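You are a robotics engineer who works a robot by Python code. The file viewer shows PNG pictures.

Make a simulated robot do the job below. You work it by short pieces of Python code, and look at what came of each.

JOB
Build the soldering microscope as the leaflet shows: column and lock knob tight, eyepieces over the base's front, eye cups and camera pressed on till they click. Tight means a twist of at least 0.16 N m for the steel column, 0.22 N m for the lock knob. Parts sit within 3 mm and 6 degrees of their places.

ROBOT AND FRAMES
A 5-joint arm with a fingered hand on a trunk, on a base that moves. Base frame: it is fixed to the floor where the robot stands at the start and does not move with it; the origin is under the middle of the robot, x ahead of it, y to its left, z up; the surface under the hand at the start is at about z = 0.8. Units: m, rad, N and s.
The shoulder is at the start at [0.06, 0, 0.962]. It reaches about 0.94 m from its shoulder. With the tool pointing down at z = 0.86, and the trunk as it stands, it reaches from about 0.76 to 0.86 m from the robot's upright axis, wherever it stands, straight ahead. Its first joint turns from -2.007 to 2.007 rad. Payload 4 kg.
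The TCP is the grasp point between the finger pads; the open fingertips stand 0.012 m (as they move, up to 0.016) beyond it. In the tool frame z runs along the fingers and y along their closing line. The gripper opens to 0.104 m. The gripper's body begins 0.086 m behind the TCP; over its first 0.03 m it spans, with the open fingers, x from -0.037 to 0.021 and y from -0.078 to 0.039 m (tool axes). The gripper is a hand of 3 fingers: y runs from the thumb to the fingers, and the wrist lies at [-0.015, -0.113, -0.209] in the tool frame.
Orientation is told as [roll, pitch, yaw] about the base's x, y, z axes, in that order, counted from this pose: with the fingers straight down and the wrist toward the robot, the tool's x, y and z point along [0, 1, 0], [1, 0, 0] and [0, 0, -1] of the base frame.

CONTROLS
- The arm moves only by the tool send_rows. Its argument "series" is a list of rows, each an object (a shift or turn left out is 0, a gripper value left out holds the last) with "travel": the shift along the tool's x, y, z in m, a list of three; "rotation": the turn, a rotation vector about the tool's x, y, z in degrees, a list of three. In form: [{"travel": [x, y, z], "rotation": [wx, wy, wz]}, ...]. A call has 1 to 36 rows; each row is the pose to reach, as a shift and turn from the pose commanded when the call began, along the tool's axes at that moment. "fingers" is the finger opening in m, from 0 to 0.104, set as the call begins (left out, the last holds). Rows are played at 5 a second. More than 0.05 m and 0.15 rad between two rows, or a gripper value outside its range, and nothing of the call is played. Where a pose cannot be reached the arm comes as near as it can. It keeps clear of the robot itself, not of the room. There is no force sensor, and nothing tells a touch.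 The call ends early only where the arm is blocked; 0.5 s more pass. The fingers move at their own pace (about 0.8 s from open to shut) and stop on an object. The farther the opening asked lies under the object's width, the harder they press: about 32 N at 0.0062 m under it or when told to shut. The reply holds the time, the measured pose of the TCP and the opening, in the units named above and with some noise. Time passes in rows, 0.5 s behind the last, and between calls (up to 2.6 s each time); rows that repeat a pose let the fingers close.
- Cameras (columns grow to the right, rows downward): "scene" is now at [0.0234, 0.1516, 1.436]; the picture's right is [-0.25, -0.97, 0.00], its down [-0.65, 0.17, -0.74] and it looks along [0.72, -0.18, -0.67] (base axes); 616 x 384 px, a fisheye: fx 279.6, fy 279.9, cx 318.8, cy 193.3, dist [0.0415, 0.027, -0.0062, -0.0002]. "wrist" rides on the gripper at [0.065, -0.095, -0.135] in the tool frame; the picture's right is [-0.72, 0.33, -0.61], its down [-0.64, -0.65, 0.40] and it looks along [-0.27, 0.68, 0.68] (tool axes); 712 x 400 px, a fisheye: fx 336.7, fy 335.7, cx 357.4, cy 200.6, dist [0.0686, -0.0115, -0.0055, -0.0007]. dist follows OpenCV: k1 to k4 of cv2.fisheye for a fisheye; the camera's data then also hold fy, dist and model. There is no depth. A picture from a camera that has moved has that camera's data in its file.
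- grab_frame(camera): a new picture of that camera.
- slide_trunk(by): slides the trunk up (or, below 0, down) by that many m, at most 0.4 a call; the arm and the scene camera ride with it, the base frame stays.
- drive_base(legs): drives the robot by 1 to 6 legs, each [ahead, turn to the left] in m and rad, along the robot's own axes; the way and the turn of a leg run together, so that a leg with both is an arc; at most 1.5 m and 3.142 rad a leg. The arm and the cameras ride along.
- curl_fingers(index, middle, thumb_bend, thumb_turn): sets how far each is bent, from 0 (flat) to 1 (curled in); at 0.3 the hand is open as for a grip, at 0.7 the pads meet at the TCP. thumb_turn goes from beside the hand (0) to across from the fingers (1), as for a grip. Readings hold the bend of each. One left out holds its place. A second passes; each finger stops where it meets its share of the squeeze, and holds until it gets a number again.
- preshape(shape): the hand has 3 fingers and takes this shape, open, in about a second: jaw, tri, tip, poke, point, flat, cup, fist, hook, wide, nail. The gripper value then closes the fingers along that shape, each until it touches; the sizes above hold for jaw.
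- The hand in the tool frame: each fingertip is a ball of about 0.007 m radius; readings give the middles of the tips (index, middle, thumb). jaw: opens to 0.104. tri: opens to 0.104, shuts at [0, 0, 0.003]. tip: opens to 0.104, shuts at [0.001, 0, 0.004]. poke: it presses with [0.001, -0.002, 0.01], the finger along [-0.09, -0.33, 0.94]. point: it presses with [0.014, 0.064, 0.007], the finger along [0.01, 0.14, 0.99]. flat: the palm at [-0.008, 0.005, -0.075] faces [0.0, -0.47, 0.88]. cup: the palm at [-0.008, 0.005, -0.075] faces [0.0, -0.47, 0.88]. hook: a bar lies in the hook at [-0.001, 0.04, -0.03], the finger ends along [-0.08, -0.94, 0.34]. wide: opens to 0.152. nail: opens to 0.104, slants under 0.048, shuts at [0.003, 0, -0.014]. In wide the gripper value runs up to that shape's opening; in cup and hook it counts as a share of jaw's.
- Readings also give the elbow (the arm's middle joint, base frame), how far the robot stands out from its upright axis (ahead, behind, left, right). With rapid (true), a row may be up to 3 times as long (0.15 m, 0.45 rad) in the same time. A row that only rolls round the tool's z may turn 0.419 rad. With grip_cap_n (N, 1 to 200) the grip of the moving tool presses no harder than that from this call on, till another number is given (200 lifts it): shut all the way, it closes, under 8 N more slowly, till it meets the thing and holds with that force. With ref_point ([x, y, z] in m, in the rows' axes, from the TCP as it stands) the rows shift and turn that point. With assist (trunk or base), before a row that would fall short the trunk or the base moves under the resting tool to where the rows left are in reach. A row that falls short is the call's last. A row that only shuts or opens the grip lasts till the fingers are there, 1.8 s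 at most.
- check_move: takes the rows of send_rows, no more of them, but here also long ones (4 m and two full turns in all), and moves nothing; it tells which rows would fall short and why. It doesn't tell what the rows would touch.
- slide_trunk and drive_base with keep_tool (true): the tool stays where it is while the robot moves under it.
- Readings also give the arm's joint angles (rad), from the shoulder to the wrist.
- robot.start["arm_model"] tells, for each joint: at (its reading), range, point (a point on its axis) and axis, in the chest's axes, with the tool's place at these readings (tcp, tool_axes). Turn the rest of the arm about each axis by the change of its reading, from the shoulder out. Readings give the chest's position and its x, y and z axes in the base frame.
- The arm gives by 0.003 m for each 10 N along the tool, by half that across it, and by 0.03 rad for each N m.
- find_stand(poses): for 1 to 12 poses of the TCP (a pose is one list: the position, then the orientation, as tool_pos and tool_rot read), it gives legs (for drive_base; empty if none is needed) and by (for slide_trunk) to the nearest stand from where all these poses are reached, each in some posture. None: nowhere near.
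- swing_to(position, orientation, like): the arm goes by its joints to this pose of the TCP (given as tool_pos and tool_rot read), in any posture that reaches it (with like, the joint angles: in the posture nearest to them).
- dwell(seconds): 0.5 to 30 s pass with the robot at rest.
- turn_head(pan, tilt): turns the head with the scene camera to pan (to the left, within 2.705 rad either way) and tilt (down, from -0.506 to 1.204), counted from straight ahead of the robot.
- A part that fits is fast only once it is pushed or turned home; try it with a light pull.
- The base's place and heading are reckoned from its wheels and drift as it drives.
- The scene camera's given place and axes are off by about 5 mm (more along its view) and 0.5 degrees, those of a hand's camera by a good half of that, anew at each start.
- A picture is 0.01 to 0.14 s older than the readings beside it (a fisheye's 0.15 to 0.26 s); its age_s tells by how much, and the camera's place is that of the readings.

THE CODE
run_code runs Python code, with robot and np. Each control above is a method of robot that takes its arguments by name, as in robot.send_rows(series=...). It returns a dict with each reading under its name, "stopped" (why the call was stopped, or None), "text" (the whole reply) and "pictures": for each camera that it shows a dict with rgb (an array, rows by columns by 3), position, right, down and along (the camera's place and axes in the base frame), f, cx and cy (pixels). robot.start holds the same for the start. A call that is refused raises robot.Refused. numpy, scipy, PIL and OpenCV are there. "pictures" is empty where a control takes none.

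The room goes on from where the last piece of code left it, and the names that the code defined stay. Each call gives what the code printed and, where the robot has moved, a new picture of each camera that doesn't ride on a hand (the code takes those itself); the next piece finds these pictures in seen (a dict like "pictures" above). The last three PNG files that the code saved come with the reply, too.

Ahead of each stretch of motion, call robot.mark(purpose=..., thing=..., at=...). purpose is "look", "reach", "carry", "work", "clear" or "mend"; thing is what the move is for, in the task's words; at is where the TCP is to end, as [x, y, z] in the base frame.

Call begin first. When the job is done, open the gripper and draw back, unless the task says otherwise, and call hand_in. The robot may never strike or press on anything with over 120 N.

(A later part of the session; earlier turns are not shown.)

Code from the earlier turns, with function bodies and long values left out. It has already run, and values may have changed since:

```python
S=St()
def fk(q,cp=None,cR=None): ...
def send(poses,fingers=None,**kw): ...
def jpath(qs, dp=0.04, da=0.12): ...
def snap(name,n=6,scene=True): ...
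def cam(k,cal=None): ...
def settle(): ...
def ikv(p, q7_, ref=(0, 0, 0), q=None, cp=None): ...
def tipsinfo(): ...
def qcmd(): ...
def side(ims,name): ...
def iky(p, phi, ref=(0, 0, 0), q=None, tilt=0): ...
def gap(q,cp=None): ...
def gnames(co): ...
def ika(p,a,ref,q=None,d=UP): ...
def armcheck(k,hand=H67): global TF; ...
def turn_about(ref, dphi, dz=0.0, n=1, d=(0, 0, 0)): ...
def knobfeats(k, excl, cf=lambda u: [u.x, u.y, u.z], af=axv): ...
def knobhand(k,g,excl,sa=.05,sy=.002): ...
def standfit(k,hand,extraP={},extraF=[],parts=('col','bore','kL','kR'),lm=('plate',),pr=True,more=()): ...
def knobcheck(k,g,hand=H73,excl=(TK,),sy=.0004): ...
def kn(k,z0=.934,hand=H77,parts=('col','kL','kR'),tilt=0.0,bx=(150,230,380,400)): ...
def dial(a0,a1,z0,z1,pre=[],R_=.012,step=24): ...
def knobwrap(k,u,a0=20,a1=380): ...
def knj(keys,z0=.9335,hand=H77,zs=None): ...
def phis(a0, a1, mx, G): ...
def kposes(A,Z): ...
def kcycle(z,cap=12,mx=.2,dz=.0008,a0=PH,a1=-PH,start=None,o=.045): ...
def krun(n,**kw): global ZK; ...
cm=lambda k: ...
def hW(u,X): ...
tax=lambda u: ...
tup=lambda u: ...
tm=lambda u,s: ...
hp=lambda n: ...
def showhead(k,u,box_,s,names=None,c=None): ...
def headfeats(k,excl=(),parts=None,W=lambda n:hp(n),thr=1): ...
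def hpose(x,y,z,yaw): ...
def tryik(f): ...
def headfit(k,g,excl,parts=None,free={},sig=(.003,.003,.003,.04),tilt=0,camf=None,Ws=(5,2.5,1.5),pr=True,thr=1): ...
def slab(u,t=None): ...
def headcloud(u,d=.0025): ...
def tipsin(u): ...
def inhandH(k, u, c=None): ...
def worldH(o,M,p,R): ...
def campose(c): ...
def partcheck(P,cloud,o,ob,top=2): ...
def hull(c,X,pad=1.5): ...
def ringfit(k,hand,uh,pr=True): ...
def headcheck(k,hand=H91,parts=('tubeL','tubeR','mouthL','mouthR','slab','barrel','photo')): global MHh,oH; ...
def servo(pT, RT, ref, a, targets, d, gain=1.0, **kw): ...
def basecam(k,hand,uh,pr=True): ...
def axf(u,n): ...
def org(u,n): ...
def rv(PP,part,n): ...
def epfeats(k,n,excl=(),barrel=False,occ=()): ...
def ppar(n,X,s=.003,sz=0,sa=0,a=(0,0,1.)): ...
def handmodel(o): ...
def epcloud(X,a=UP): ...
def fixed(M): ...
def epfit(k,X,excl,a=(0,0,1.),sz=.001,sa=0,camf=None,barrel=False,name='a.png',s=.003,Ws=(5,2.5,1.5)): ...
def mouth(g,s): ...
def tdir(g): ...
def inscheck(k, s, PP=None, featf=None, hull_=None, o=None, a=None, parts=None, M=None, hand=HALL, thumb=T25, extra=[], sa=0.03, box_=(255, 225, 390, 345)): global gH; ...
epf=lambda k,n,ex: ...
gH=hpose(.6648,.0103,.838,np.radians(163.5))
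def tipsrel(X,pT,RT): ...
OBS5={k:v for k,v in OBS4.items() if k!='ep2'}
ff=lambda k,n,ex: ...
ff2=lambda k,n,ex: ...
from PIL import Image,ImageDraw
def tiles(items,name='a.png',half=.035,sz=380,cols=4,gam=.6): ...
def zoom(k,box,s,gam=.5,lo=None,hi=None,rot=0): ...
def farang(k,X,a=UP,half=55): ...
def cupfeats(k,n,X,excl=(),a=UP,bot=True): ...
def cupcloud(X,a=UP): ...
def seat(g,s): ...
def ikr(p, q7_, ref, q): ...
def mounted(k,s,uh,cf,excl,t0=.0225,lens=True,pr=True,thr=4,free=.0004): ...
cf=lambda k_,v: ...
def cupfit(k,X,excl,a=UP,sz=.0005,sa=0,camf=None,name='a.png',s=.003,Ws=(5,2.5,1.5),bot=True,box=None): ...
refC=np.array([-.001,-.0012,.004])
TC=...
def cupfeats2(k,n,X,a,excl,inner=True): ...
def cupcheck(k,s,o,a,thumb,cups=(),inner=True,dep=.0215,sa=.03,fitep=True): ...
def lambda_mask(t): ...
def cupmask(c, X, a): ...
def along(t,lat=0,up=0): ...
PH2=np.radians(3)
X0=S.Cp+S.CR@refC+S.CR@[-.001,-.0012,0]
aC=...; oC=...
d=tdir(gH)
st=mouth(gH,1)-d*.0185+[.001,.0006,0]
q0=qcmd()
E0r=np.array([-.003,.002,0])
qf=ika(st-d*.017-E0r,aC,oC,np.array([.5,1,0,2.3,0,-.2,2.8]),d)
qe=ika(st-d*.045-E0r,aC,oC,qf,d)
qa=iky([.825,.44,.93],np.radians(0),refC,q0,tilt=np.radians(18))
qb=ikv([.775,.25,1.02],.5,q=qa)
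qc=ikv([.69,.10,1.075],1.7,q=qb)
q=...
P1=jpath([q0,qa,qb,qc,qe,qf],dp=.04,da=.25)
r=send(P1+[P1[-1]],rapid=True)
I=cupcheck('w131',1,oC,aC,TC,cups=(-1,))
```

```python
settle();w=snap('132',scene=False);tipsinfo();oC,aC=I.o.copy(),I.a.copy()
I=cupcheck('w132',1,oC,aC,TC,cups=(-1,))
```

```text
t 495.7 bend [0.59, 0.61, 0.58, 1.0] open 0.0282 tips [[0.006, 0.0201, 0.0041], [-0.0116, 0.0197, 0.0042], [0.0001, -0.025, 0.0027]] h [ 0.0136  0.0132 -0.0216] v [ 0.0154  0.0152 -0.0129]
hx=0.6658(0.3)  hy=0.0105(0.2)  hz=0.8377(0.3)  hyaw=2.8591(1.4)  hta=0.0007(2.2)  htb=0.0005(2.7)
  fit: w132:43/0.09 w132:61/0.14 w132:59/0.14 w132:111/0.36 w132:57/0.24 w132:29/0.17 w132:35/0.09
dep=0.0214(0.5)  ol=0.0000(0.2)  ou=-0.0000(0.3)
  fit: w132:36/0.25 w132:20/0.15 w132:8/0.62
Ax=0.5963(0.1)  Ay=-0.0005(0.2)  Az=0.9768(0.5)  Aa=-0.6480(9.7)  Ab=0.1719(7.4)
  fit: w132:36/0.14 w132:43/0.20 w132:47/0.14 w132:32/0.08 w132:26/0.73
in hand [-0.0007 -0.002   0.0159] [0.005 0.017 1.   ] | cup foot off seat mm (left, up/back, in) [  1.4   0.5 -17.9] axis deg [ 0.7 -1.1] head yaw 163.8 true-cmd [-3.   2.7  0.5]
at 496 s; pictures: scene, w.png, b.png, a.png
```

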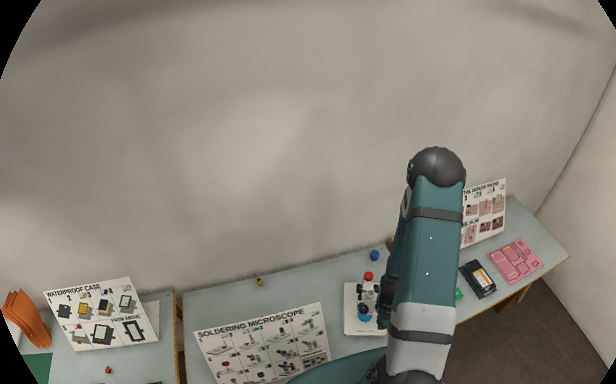

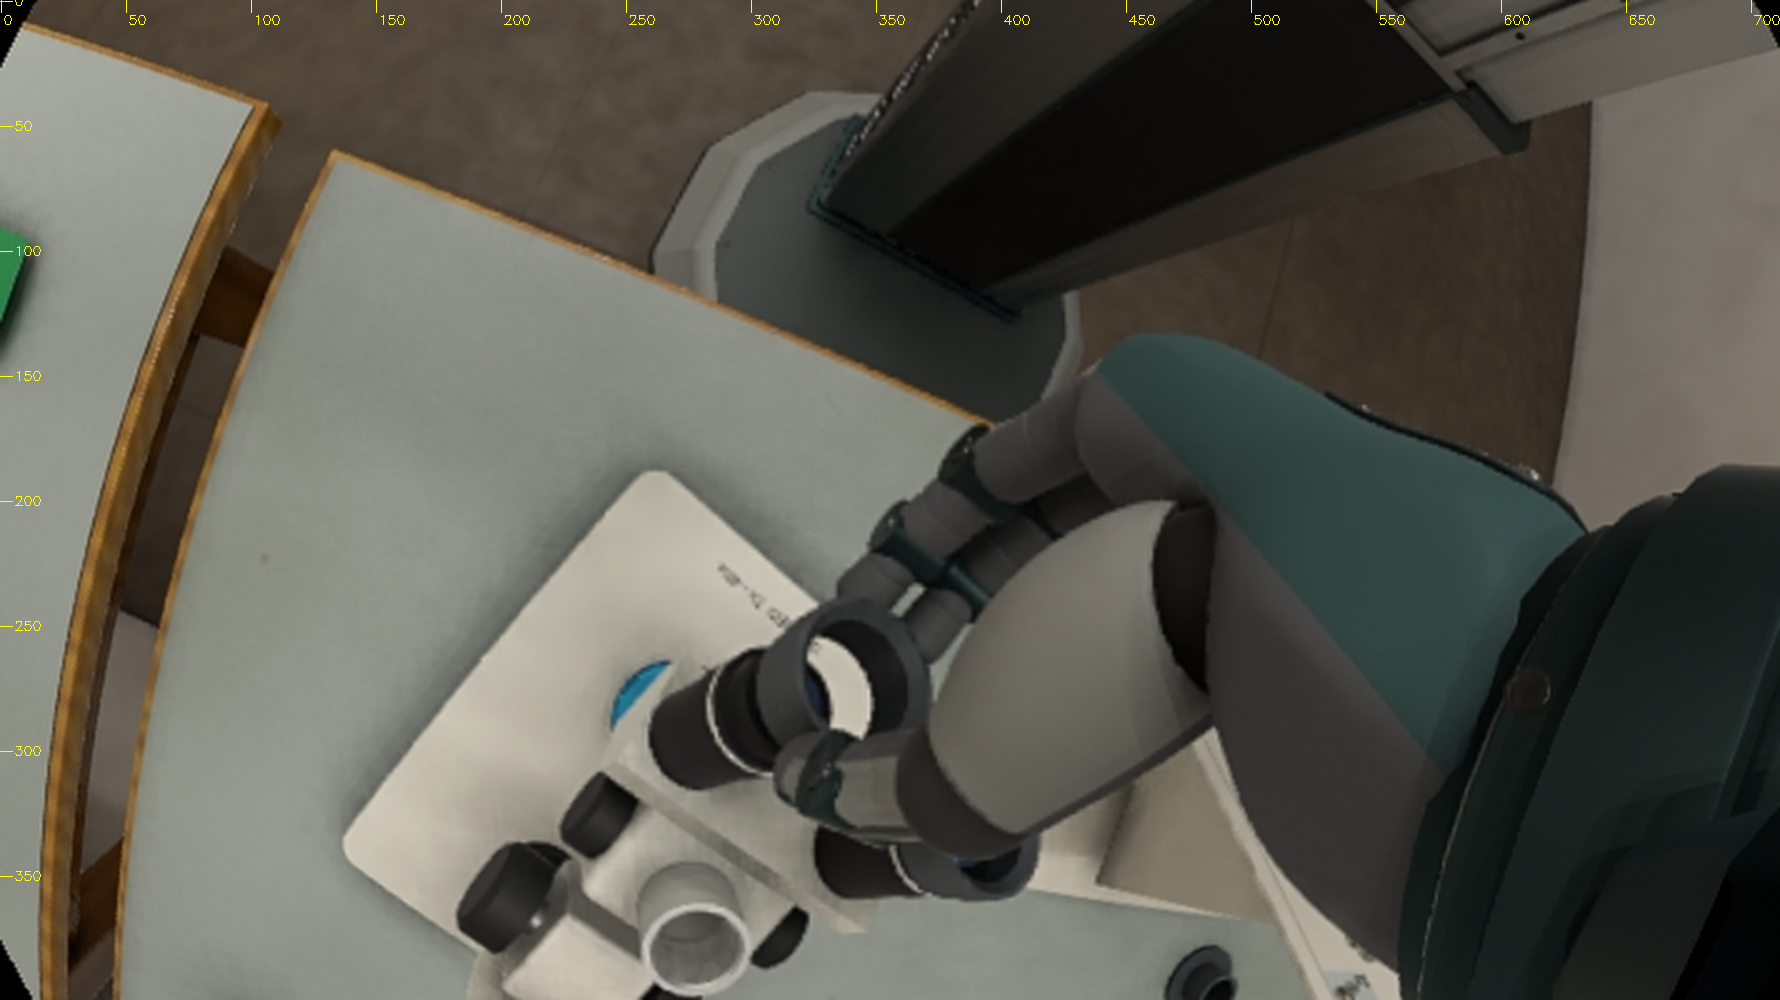

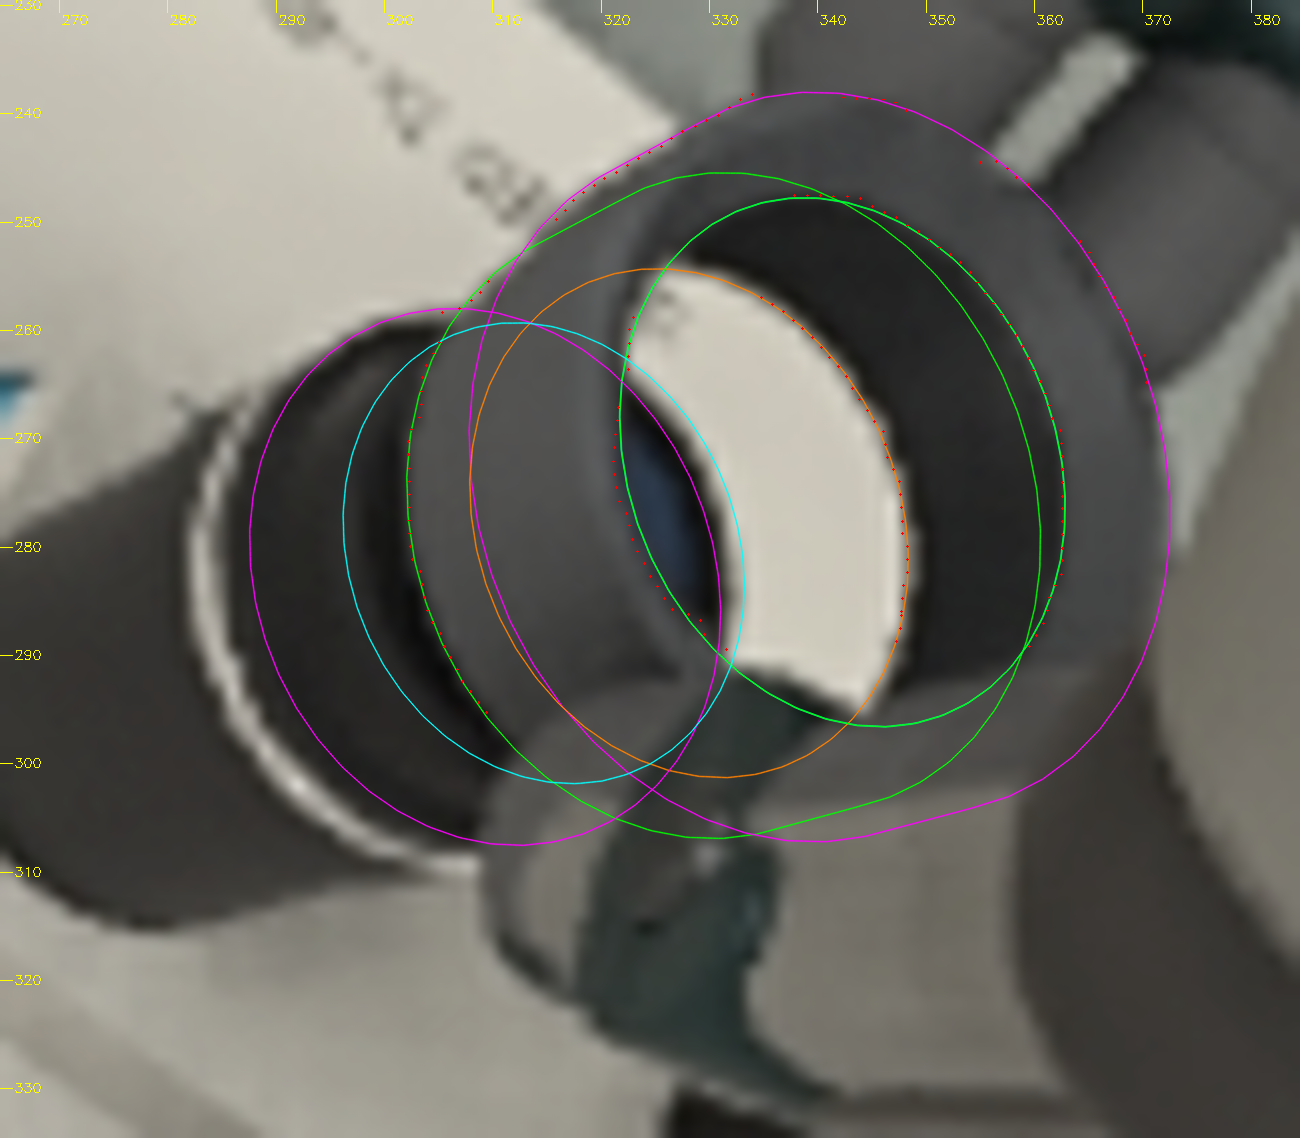

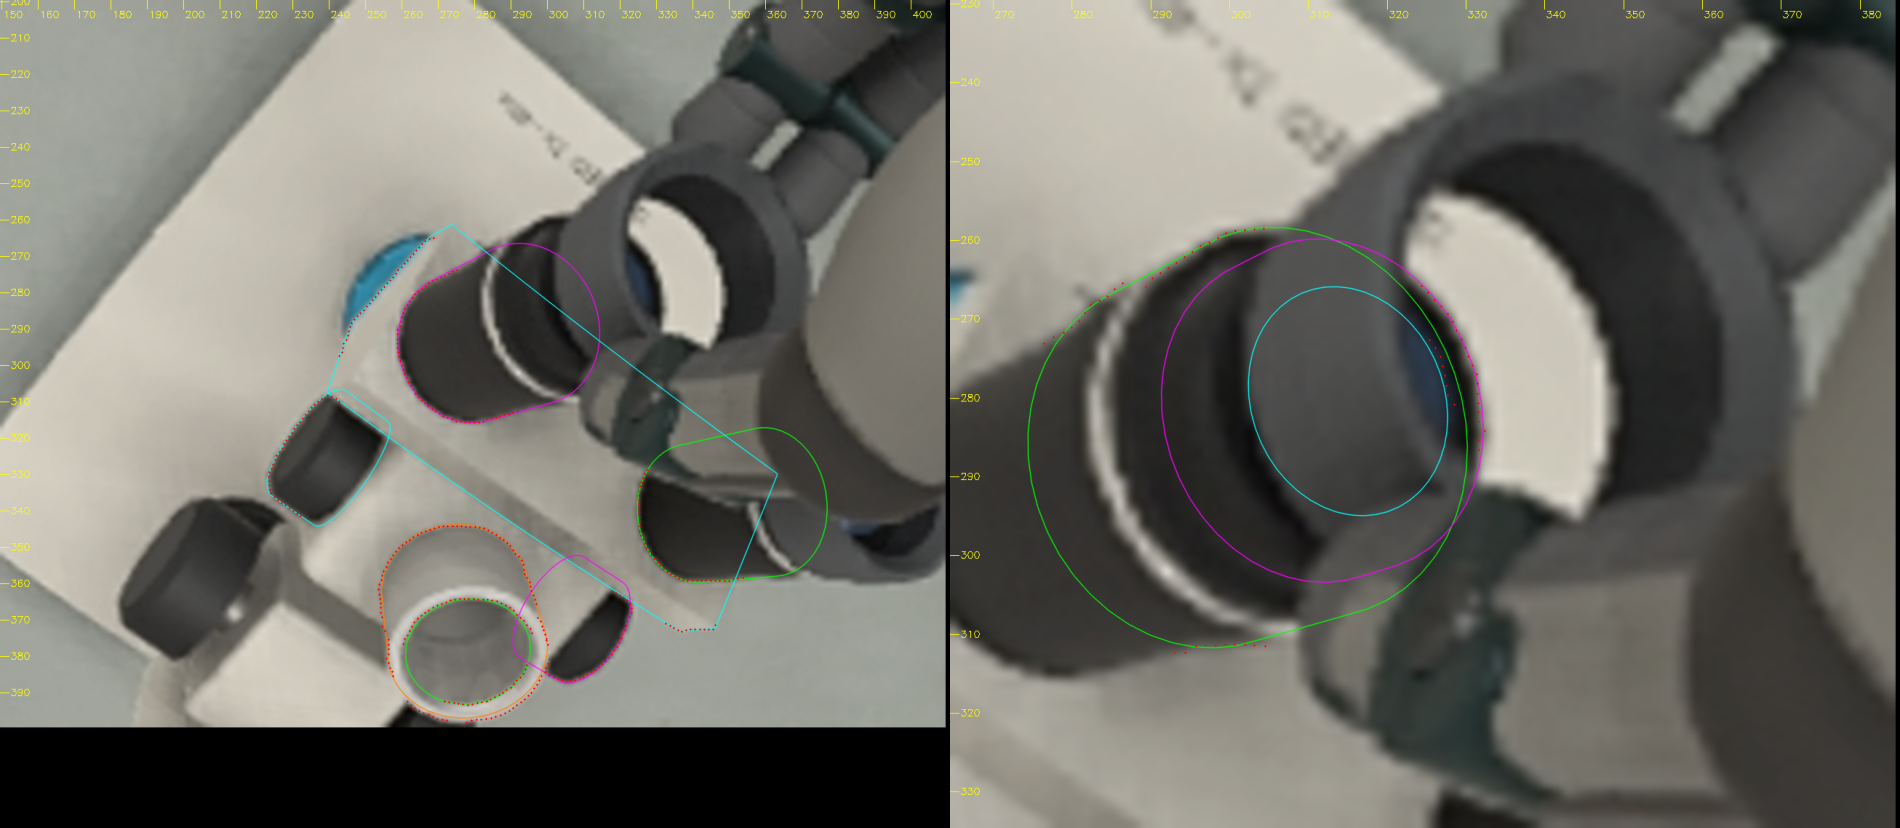

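```python
oC=np.array([-.0008,-.0018,.0161]);aC=np.array([.012,.006,1.]);aC/=np.linalg.norm(aC)
r=servo(I.p,I.R,oC,aC,[I.m+I.d*t for t in (-.013,-.0085,-.0055,-.003,-.001,-.001)],I.d,grip_cap_n=12)
w=snap('133',scene=False);tipsinfo();I=cupcheck('w133',1,oC,aC,TC,cups=(-1,),inner=False)
print('with old in-hand pose',(I.B@(I.p+I.R@oC-I.m)*1e3).round(1))
```

```text
t 497.1 stop None pos [0.5945, -0.0018, 0.974] rpy [-0.006, 0.613, 2.857] open 0.0282 bend [0.59, 0.61, 0.57, 1.0] q [0.456, 0.911, 0.0, 2.347, 0.0, -0.086, 2.979] chest [0.2538, 0.1408, 1.3902] xyh [0.2531, 0.1411, 0.014]
  err mm [-2.8  3.2 -0.2] deg [-0.04  0.04 -0.21]
t 497.1 bend [0.59, 0.61, 0.57, 1.0] open 0.0282 tips [[0.006, 0.0201, 0.0041], [-0.0111, 0.0194, 0.0046], [0.0005, -0.0239, 0.0027]] h [ 0.0136  0.0127 -0.0207] v [ 0.0154  0.0154 -0.0122]
hx=0.6661(0.3)  hy=0.0106(0.2)  hz=0.8375(0.2)  hyaw=2.8594(1.3)  hta=0.0013(2.1)  htb=-0.0001(2.6)
  fit: w133:44/0.14 w133:70/0.22 w133:65/0.11 w133:103/0.21 w133:61/0.17 w133:30/0.21 w133:36/0.14
dep=0.0210(0.4)  ol=-0.0000(0.2)  ou=-0.0001(0.3)
  fit: w133:13/0.31 w133:0/0.00 w133:37/0.10
Ax=0.6033(0.1)  Ay=-0.0045(0.2)  Az=0.9645(0.5)  Aa=-0.6735(20.0)  Ab=0.1639(18.6)
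  fit: w133:32/0.09 w133:52/0.25 w133:49/0.14
in hand [-0.0007 -0.0018  0.0158] [-0.015  0.008  1.   ] | cup foot off seat mm (left, up/back, in) [-0.5 -0.1 -3.3] axis deg [ 1.4 -0.2] head yaw 163.8 true-cmd [-4.4  2.7  2.1]
with old in-hand pose [-0.4 -0.1 -3. ]
at 497 s; pictures: scene, w.png, b.png, a.png
```

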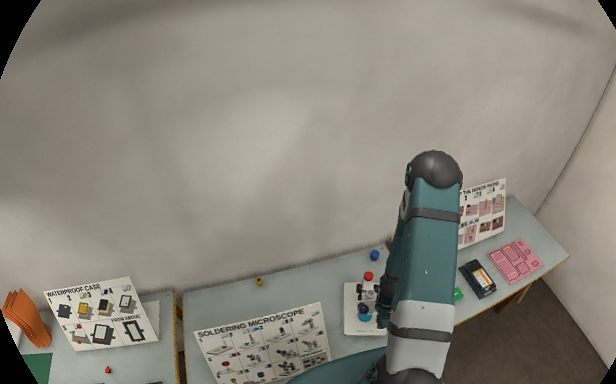

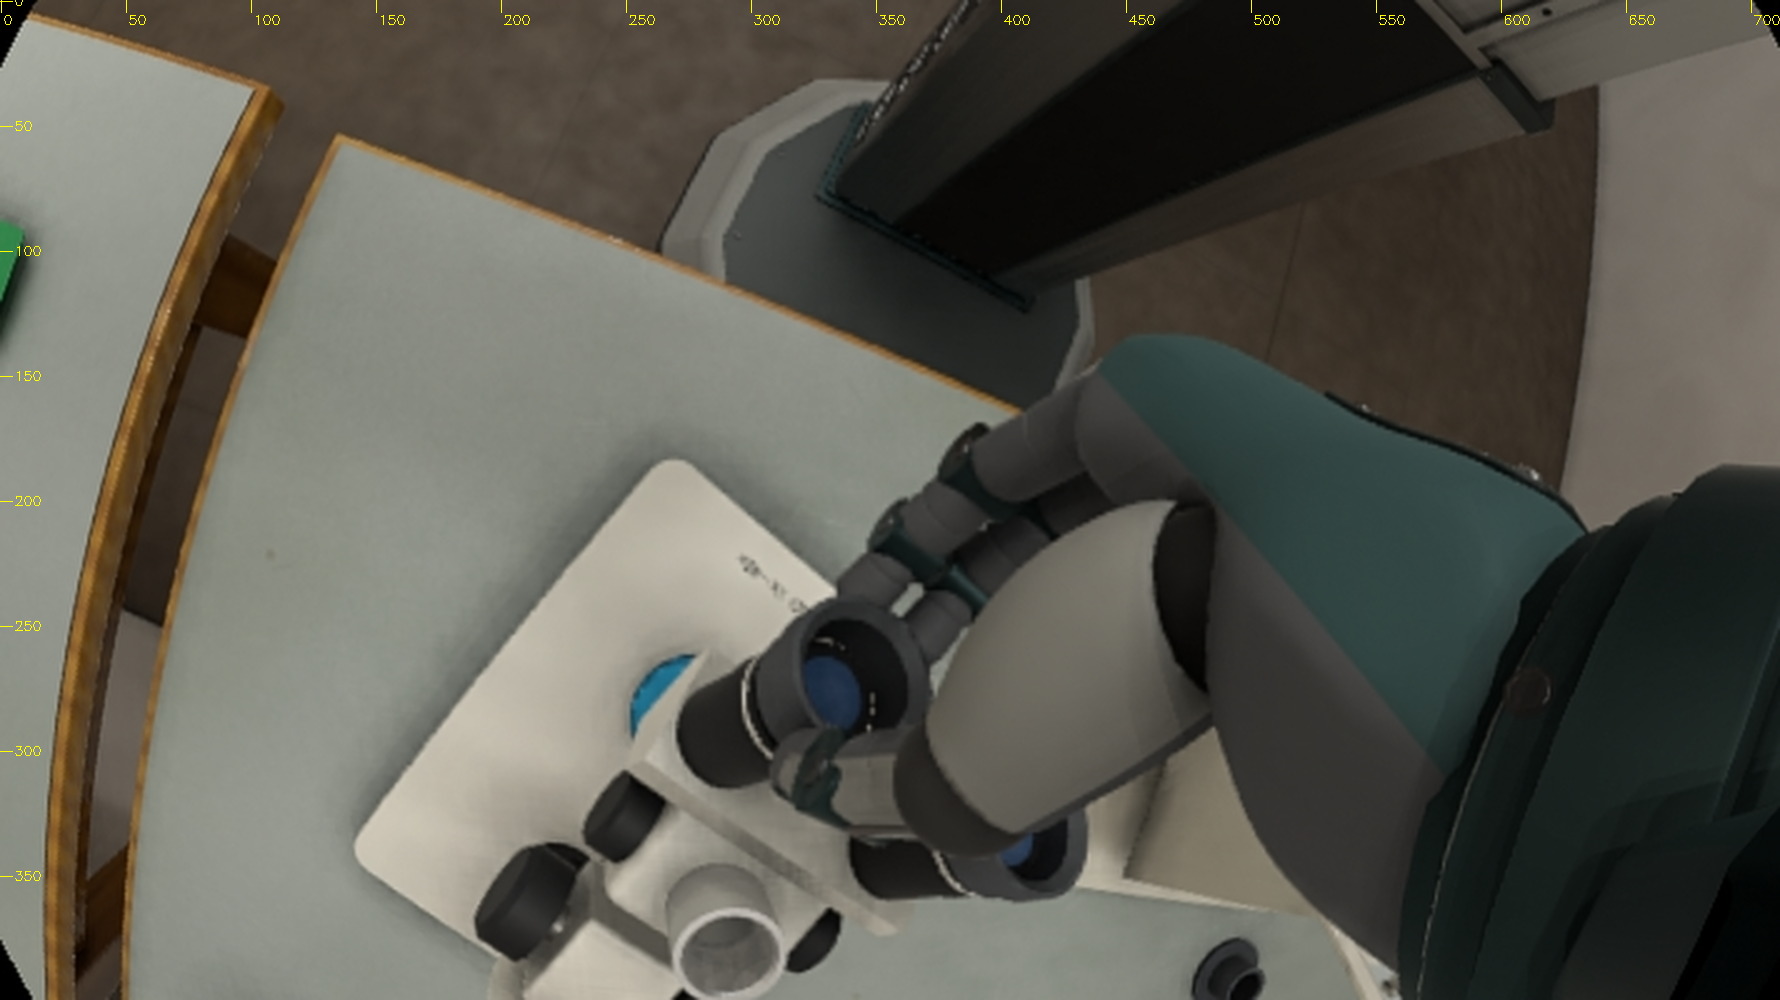

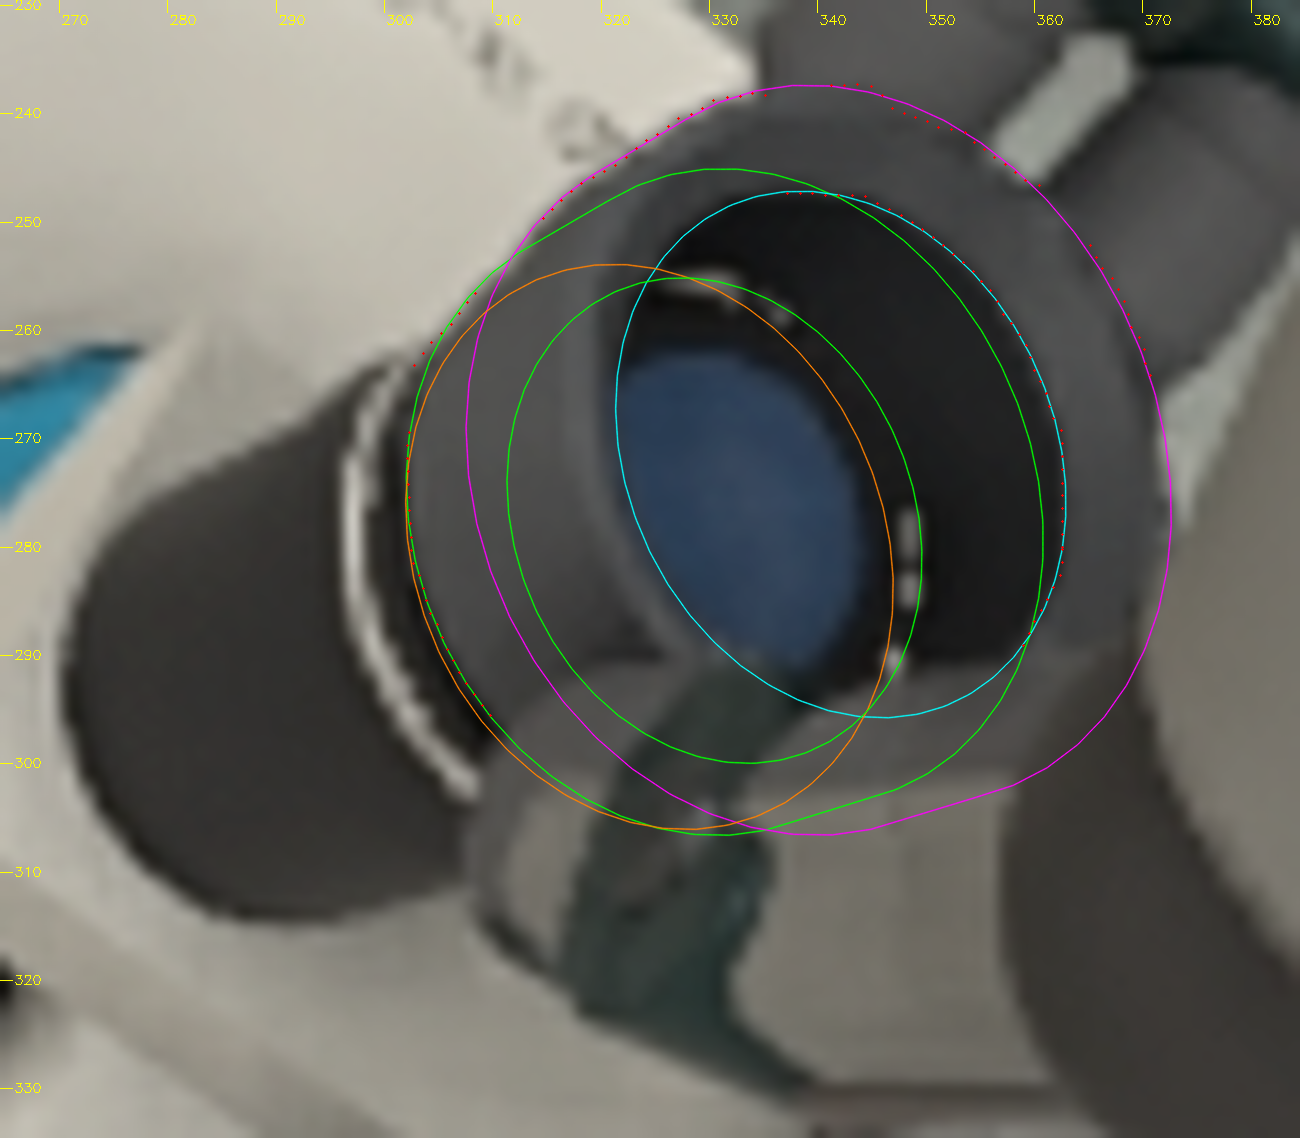

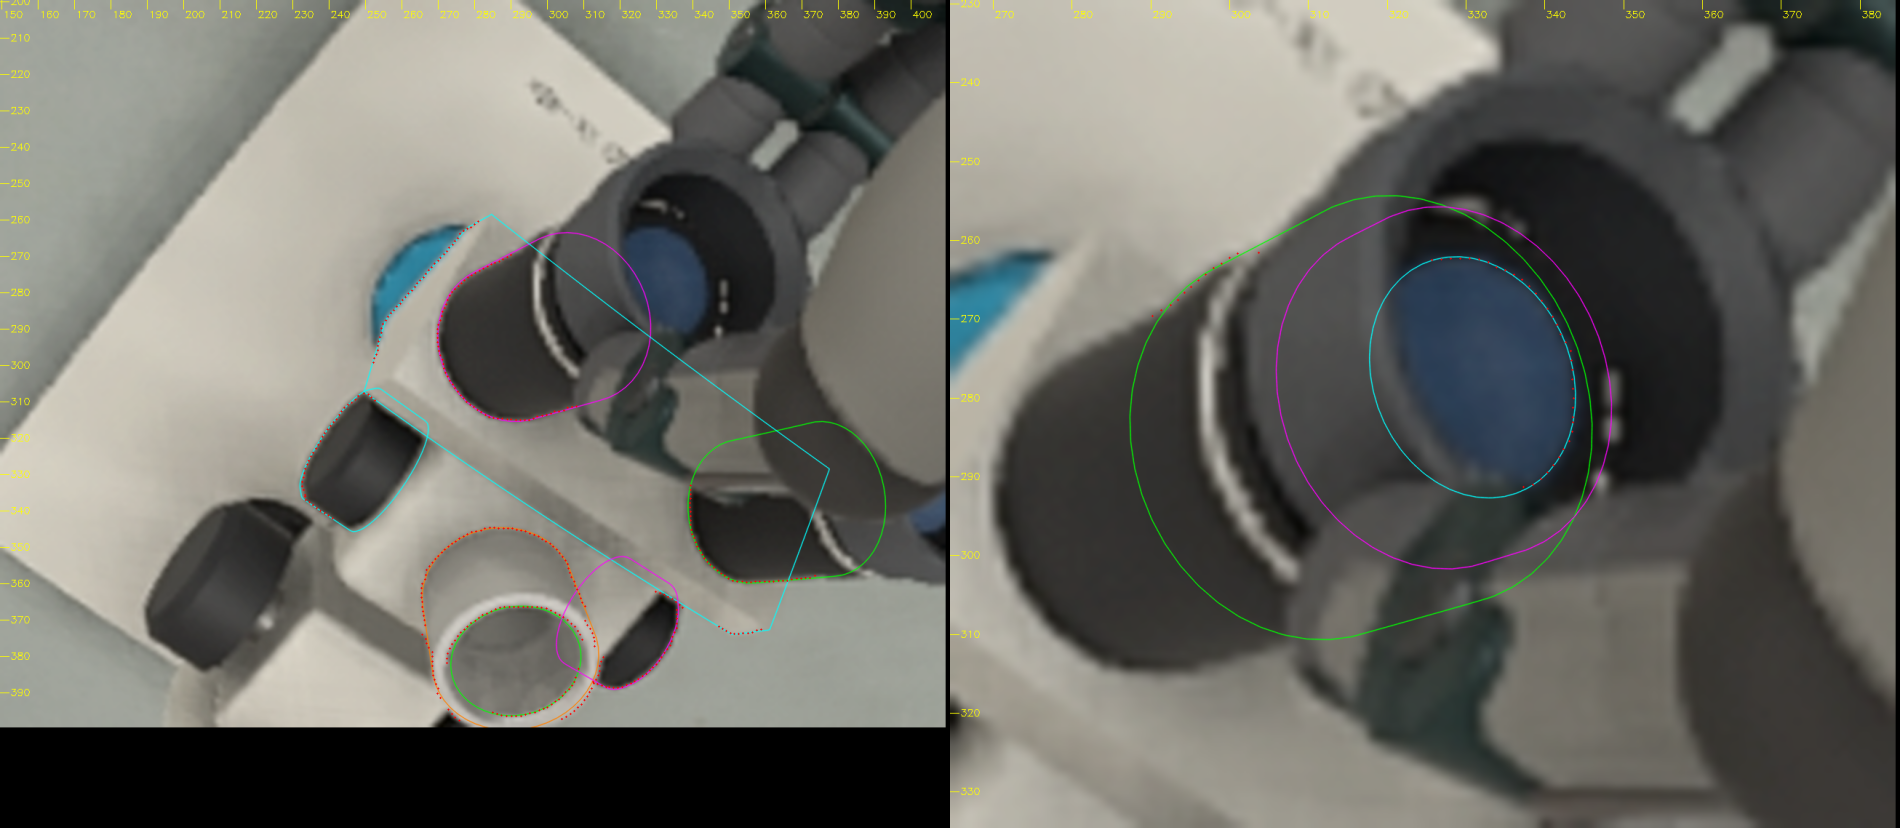

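```python
robot.mark(purpose='work',thing='eye cup 2',at=[float(x) for x in I.m-I.R@oC])
q0=qcmd();Xc=S.Cp+S.CR@oC;dC=S.CR@aC
r=send([along(.002),along(.0045,.0005),along(.007,.001),along(.0088,.0012),along(.0088,.0012)],grip_cap_n=15)
w=snap('134',scene=False);tipsinfo()
r=send([along(.005,.0005),along(.002),along(-.0008),along(-.0008)])
w=snap('135',scene=False);tipsinfo()
I1=cupcheck('w134',1,oC-aC*.0015,aC,TC,cups=(-1,),inner=False);i1=np.array(Image.open('b.png'))
I2=cupcheck('w135',1,oC-aC*.0015,aC,TC,cups=(-1,),inner=False,dep=.020);i2=np.array(Image.open('b.png'));side([i1,i2],'b.png')
```

```text
t 498.3 stop None pos [0.5969, -0.0025, 0.9711] rpy [-0.007, 0.613, 2.855] open 0.0282 bend [0.61, 0.61, 0.57, 1.0] q [0.45, 0.925, 0.0, 2.332, 0.0, -0.084, 2.985] chest [0.252, 0.1414, 1.389] xyh [0.2531, 0.1411, 0.014]
  err mm [-5.6  2.7  4.1] deg [ 0.02  0.03 -0.31]
t 498.3 bend [0.61, 0.61, 0.57, 1.0] open 0.0282 tips [[0.0067, 0.0202, 0.0036], [-0.0111, 0.0194, 0.0046], [0.0003, -0.0245, 0.0023]] h [ 0.014   0.0127 -0.021 ] v [ 0.015   0.0154 -0.0129]
t 499.2 stop None pos [0.5948, -0.0023, 0.975] rpy [-0.007, 0.613, 2.857] open 0.0276 bend [0.6, 0.61, 0.57, 1.0] q [0.456, 0.908, 0.0, 2.353, 0.0, -0.086, 2.979] chest [0.2536, 0.1422, 1.3891] xyh [0.2532, 0.1411, 0.014]
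  err mm [-2.   2.6  0.1] deg [ 0.01  0.03 -0.18]
t 499.2 bend [0.6, 0.61, 0.57, 1.0] open 0.0276 tips [[0.0067, 0.0202, 0.0036], [-0.0111, 0.0194, 0.0046], [0.0003, -0.0245, 0.0023]] h [ 0.014   0.0127 -0.021 ] v [ 0.015   0.0154 -0.0129]
hx=0.6660(0.3)  hy=0.0107(0.2)  hz=0.8375(0.2)  hyaw=2.8608(1.3)  hta=0.0015(2.0)  htb=-0.0004(2.6)
  fit: w134:39/0.08 w134:65/0.15 w134:75/0.16 w134:102/0.24 w134:58/0.28 w134:30/0.20 w134:37/0.10
dep=0.0209(0.6)  ol=-0.0001(0.2)  ou=-0.0001(0.3)
  fit: w134:12/0.13 w134:0/0.00 w134:18/0.06
Ax=0.6056(0.1)  Ay=-0.0060(0.3)  Az=0.9645(0.7)  Aa=-0.6436(21.4)  Ab=0.1779(20.5)
  fit: w134:36/0.31 w134:25/0.22 w134:46/0.18
in hand [ 0.0008 -0.0043  0.0106] [0.002 0.026 1.   ] | cup foot off seat mm (left, up/back, in) [-1.2  2.2 -1.6] axis deg [ 0.4 -1.2] head yaw 163.9 true-cmd [-0.3  2.2 -4.1]
hx=0.6658(0.3)  hy=0.0107(0.2)  hz=0.8376(0.2)  hyaw=2.8634(1.3)  hta=0.0024(2.0)  htb=-0.0004(2.6)
  fit: w135:40/0.13 w135:65/0.16 w135:71/0.14 w135:105/0.26 w135:67/0.24 w135:30/0.14 w135:36/0.13
dep=0.0202(0.5)  ol=-0.0002(0.2)  ou=-0.0002(0.3)
  fit: w135:13/0.36 w135:0/0.00 w135:21/0.12
Ax=0.6046(0.1)  Ay=-0.0064(0.3)  Az=0.9654(0.6)  Aa=-0.6570(20.8)  Ab=0.1750(20.7)
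  fit: w135:37/0.40 w135:34/0.26 w135:47/0.15
in hand [ 0.0007 -0.0039  0.0121] [-0.002  0.018  1.   ] | cup foot off seat mm (left, up/back, in) [-1.5  2.2 -2.1] axis deg [ 0.6 -0.7] head yaw 164.1 true-cmd [-1.9  1.9 -1.8]
at 499 s; pictures: scene, w.png, a.png, b.png
```

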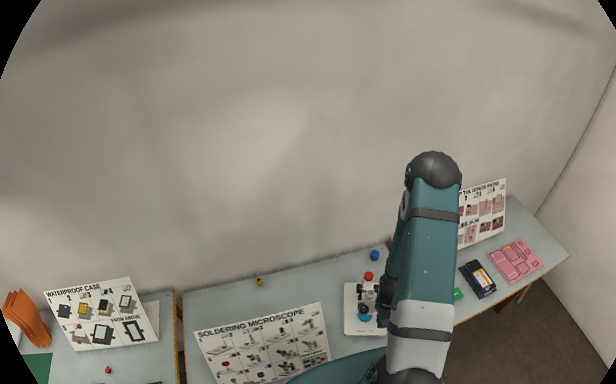

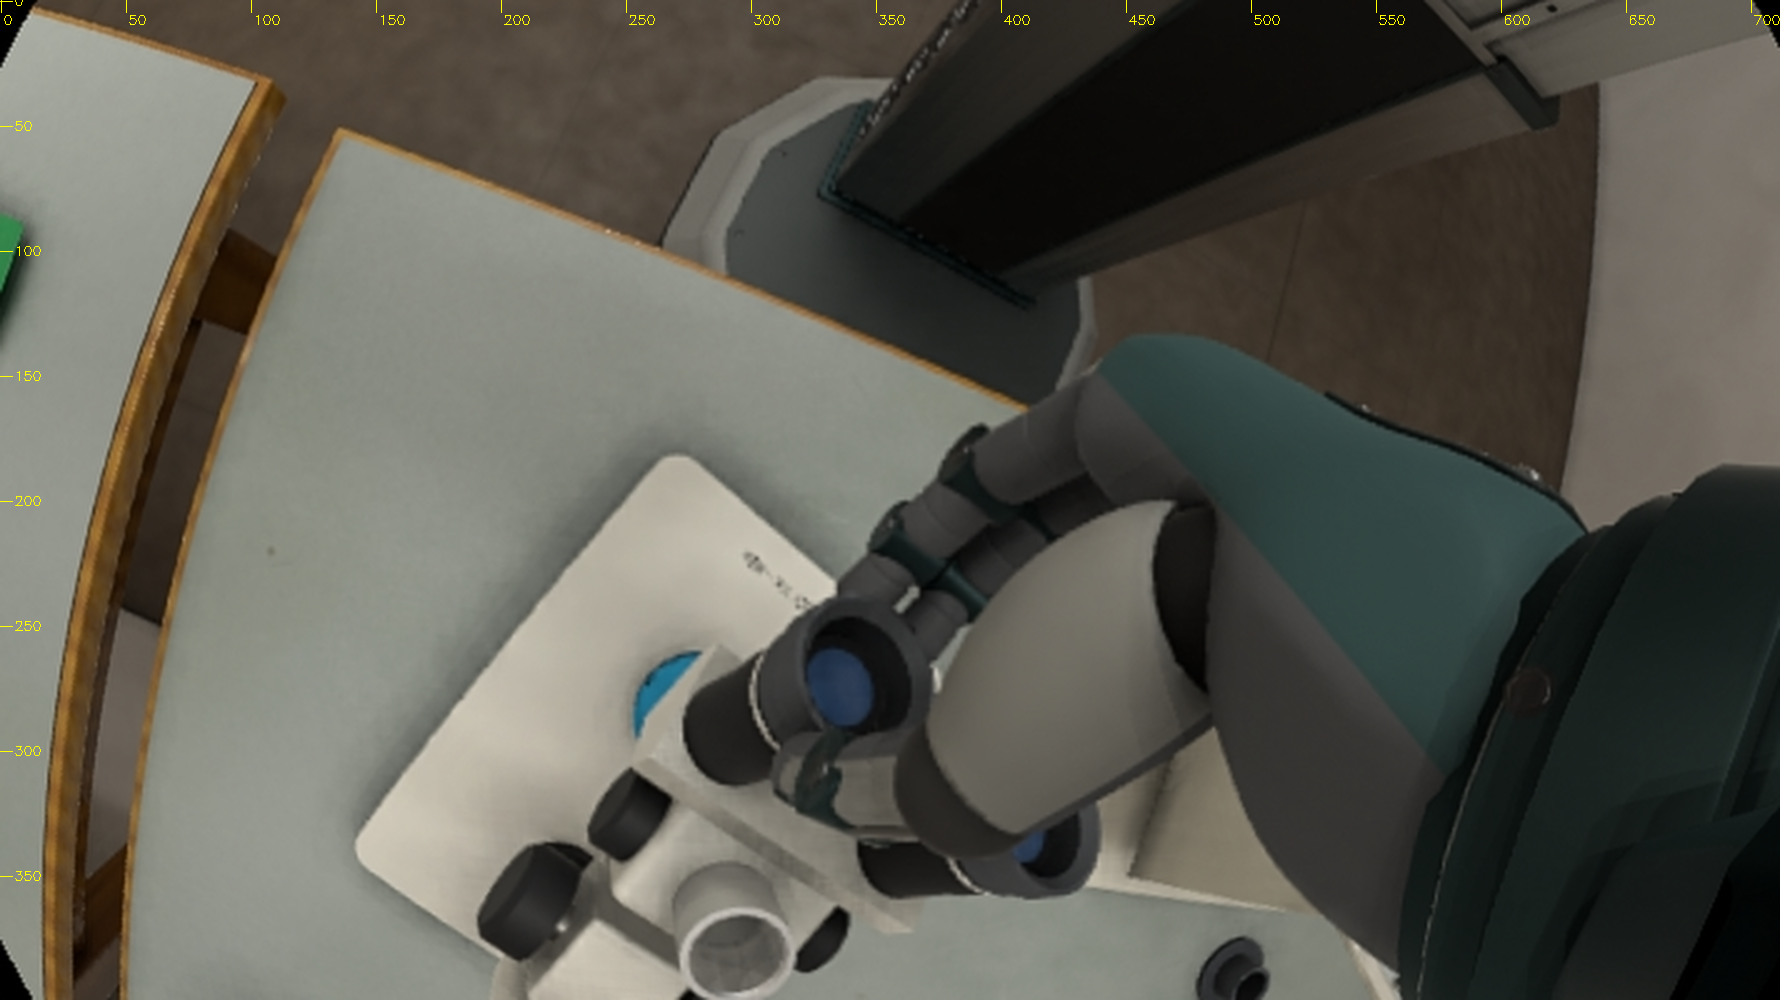

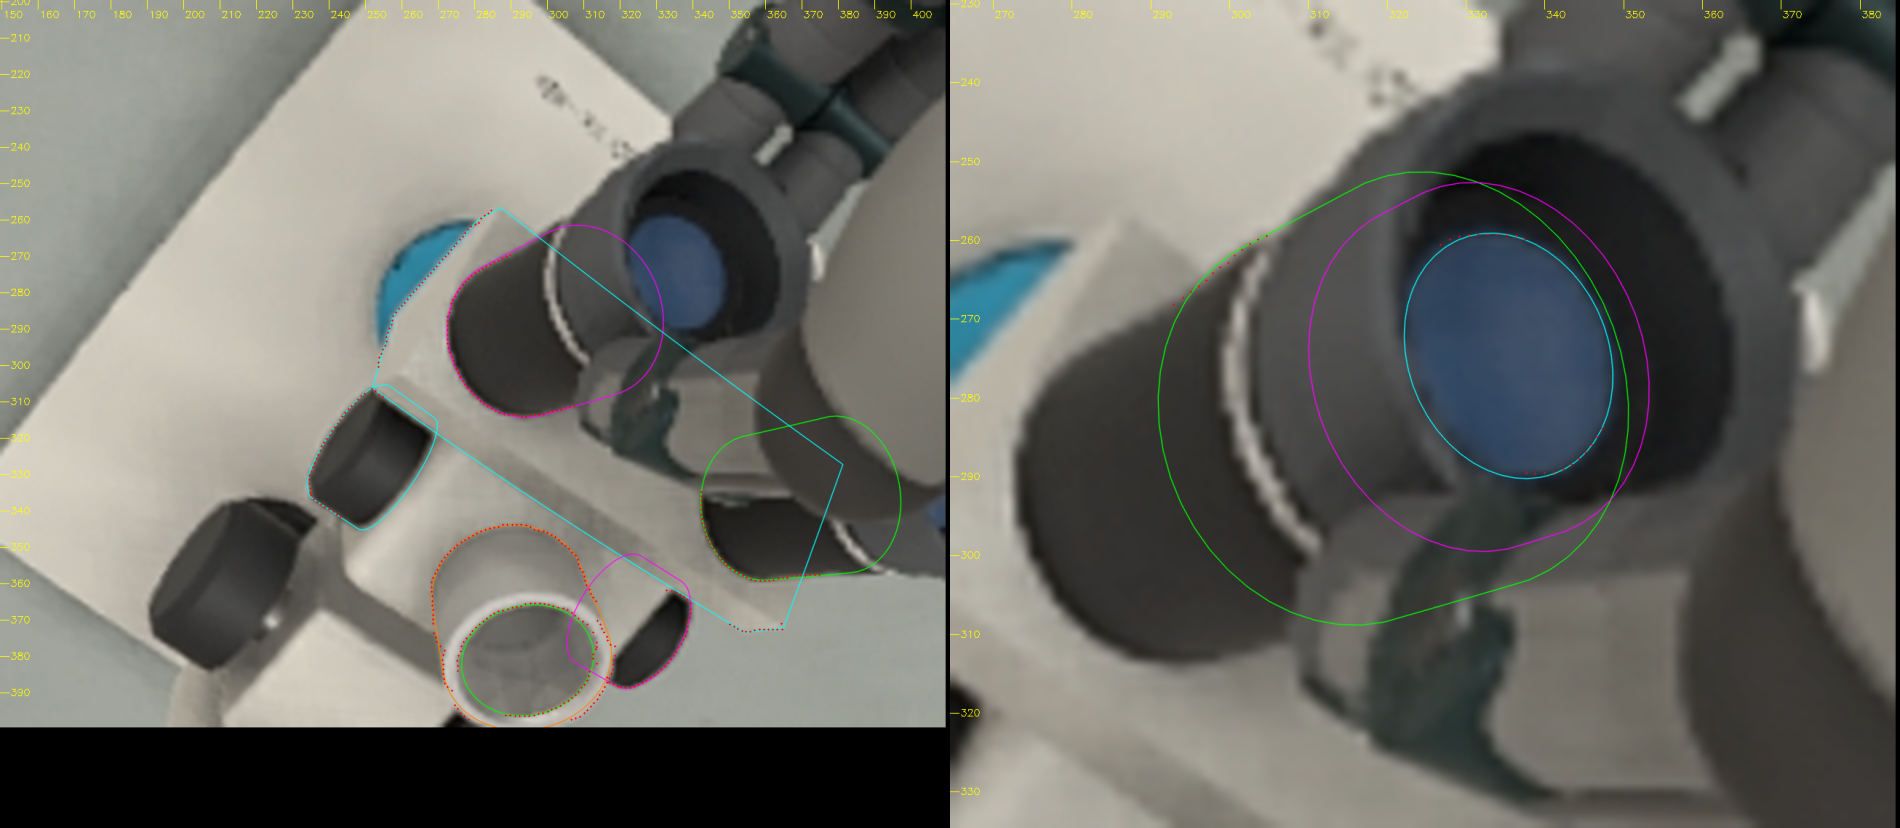

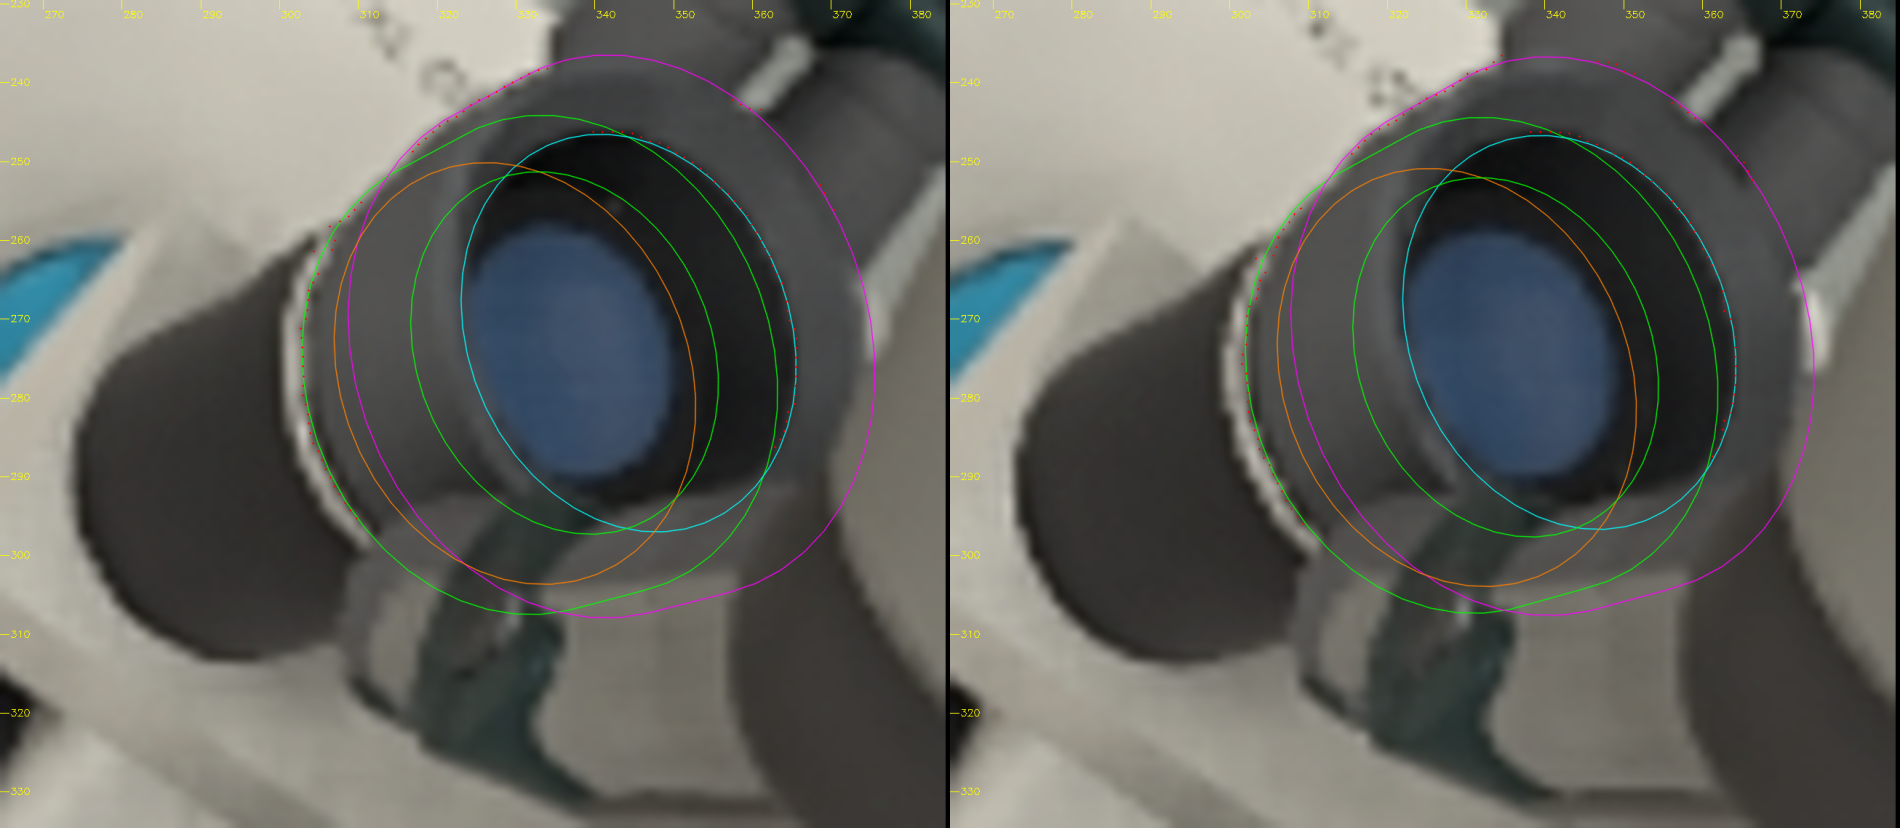

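```python
settle();w=snap('136',scene=False);tipsinfo();print(((S.p-S.Cp)*1e3).round(1))
I2=cupcheck('w136',1,oC-aC*.0015,aC,TC,cups=(-1,),inner=False,dep=.019)
side([zoom(k,(262,232,382,332),8,.6) for k in('w134','w136')],'b.png')
```

```text
t 499.7 bend [0.6, 0.61, 0.57, 1.0] open 0.0276 tips [[0.0067, 0.0202, 0.0036], [-0.0111, 0.0194, 0.0046], [0.0003, -0.0245, 0.0023]] h [ 0.014   0.0127 -0.021 ] v [ 0.015   0.0154 -0.0129]
[-2.1  2.6  0.1]
hx=0.6661(0.3)  hy=0.0106(0.2)  hz=0.8374(0.2)  hyaw=2.8625(1.3)  hta=0.0016(2.0)  htb=-0.0017(2.6)
  fit: w136:42/0.15 w136:68/0.13 w136:68/0.16 w136:103/0.24 w136:57/0.31 w136:29/0.12 w136:36/0.08
dep=0.0193(0.6)  ol=-0.0002(0.2)  ou=0.0002(0.3)
  fit: w136:38/0.11 w136:0/0.00 w136:19/1.07
Ax=0.6034(0.1)  Ay=-0.0061(0.3)  Az=0.9675(0.6)  Aa=-0.6594(20.5)  Ab=0.1682(20.4)
  fit: w136:37/0.39 w136:32/0.19 w136:47/0.14
in hand [ 0.0006 -0.0038  0.0123] [-0.008  0.017  1.   ] | cup foot off seat mm (left, up/back, in) [-1.5  2.  -3.9] axis deg [ 0.9 -0.8] head yaw 164.0 true-cmd [-3.1  2.1  0.4]
at 500 s; pictures: scene, w.png, a.png, b.png
```

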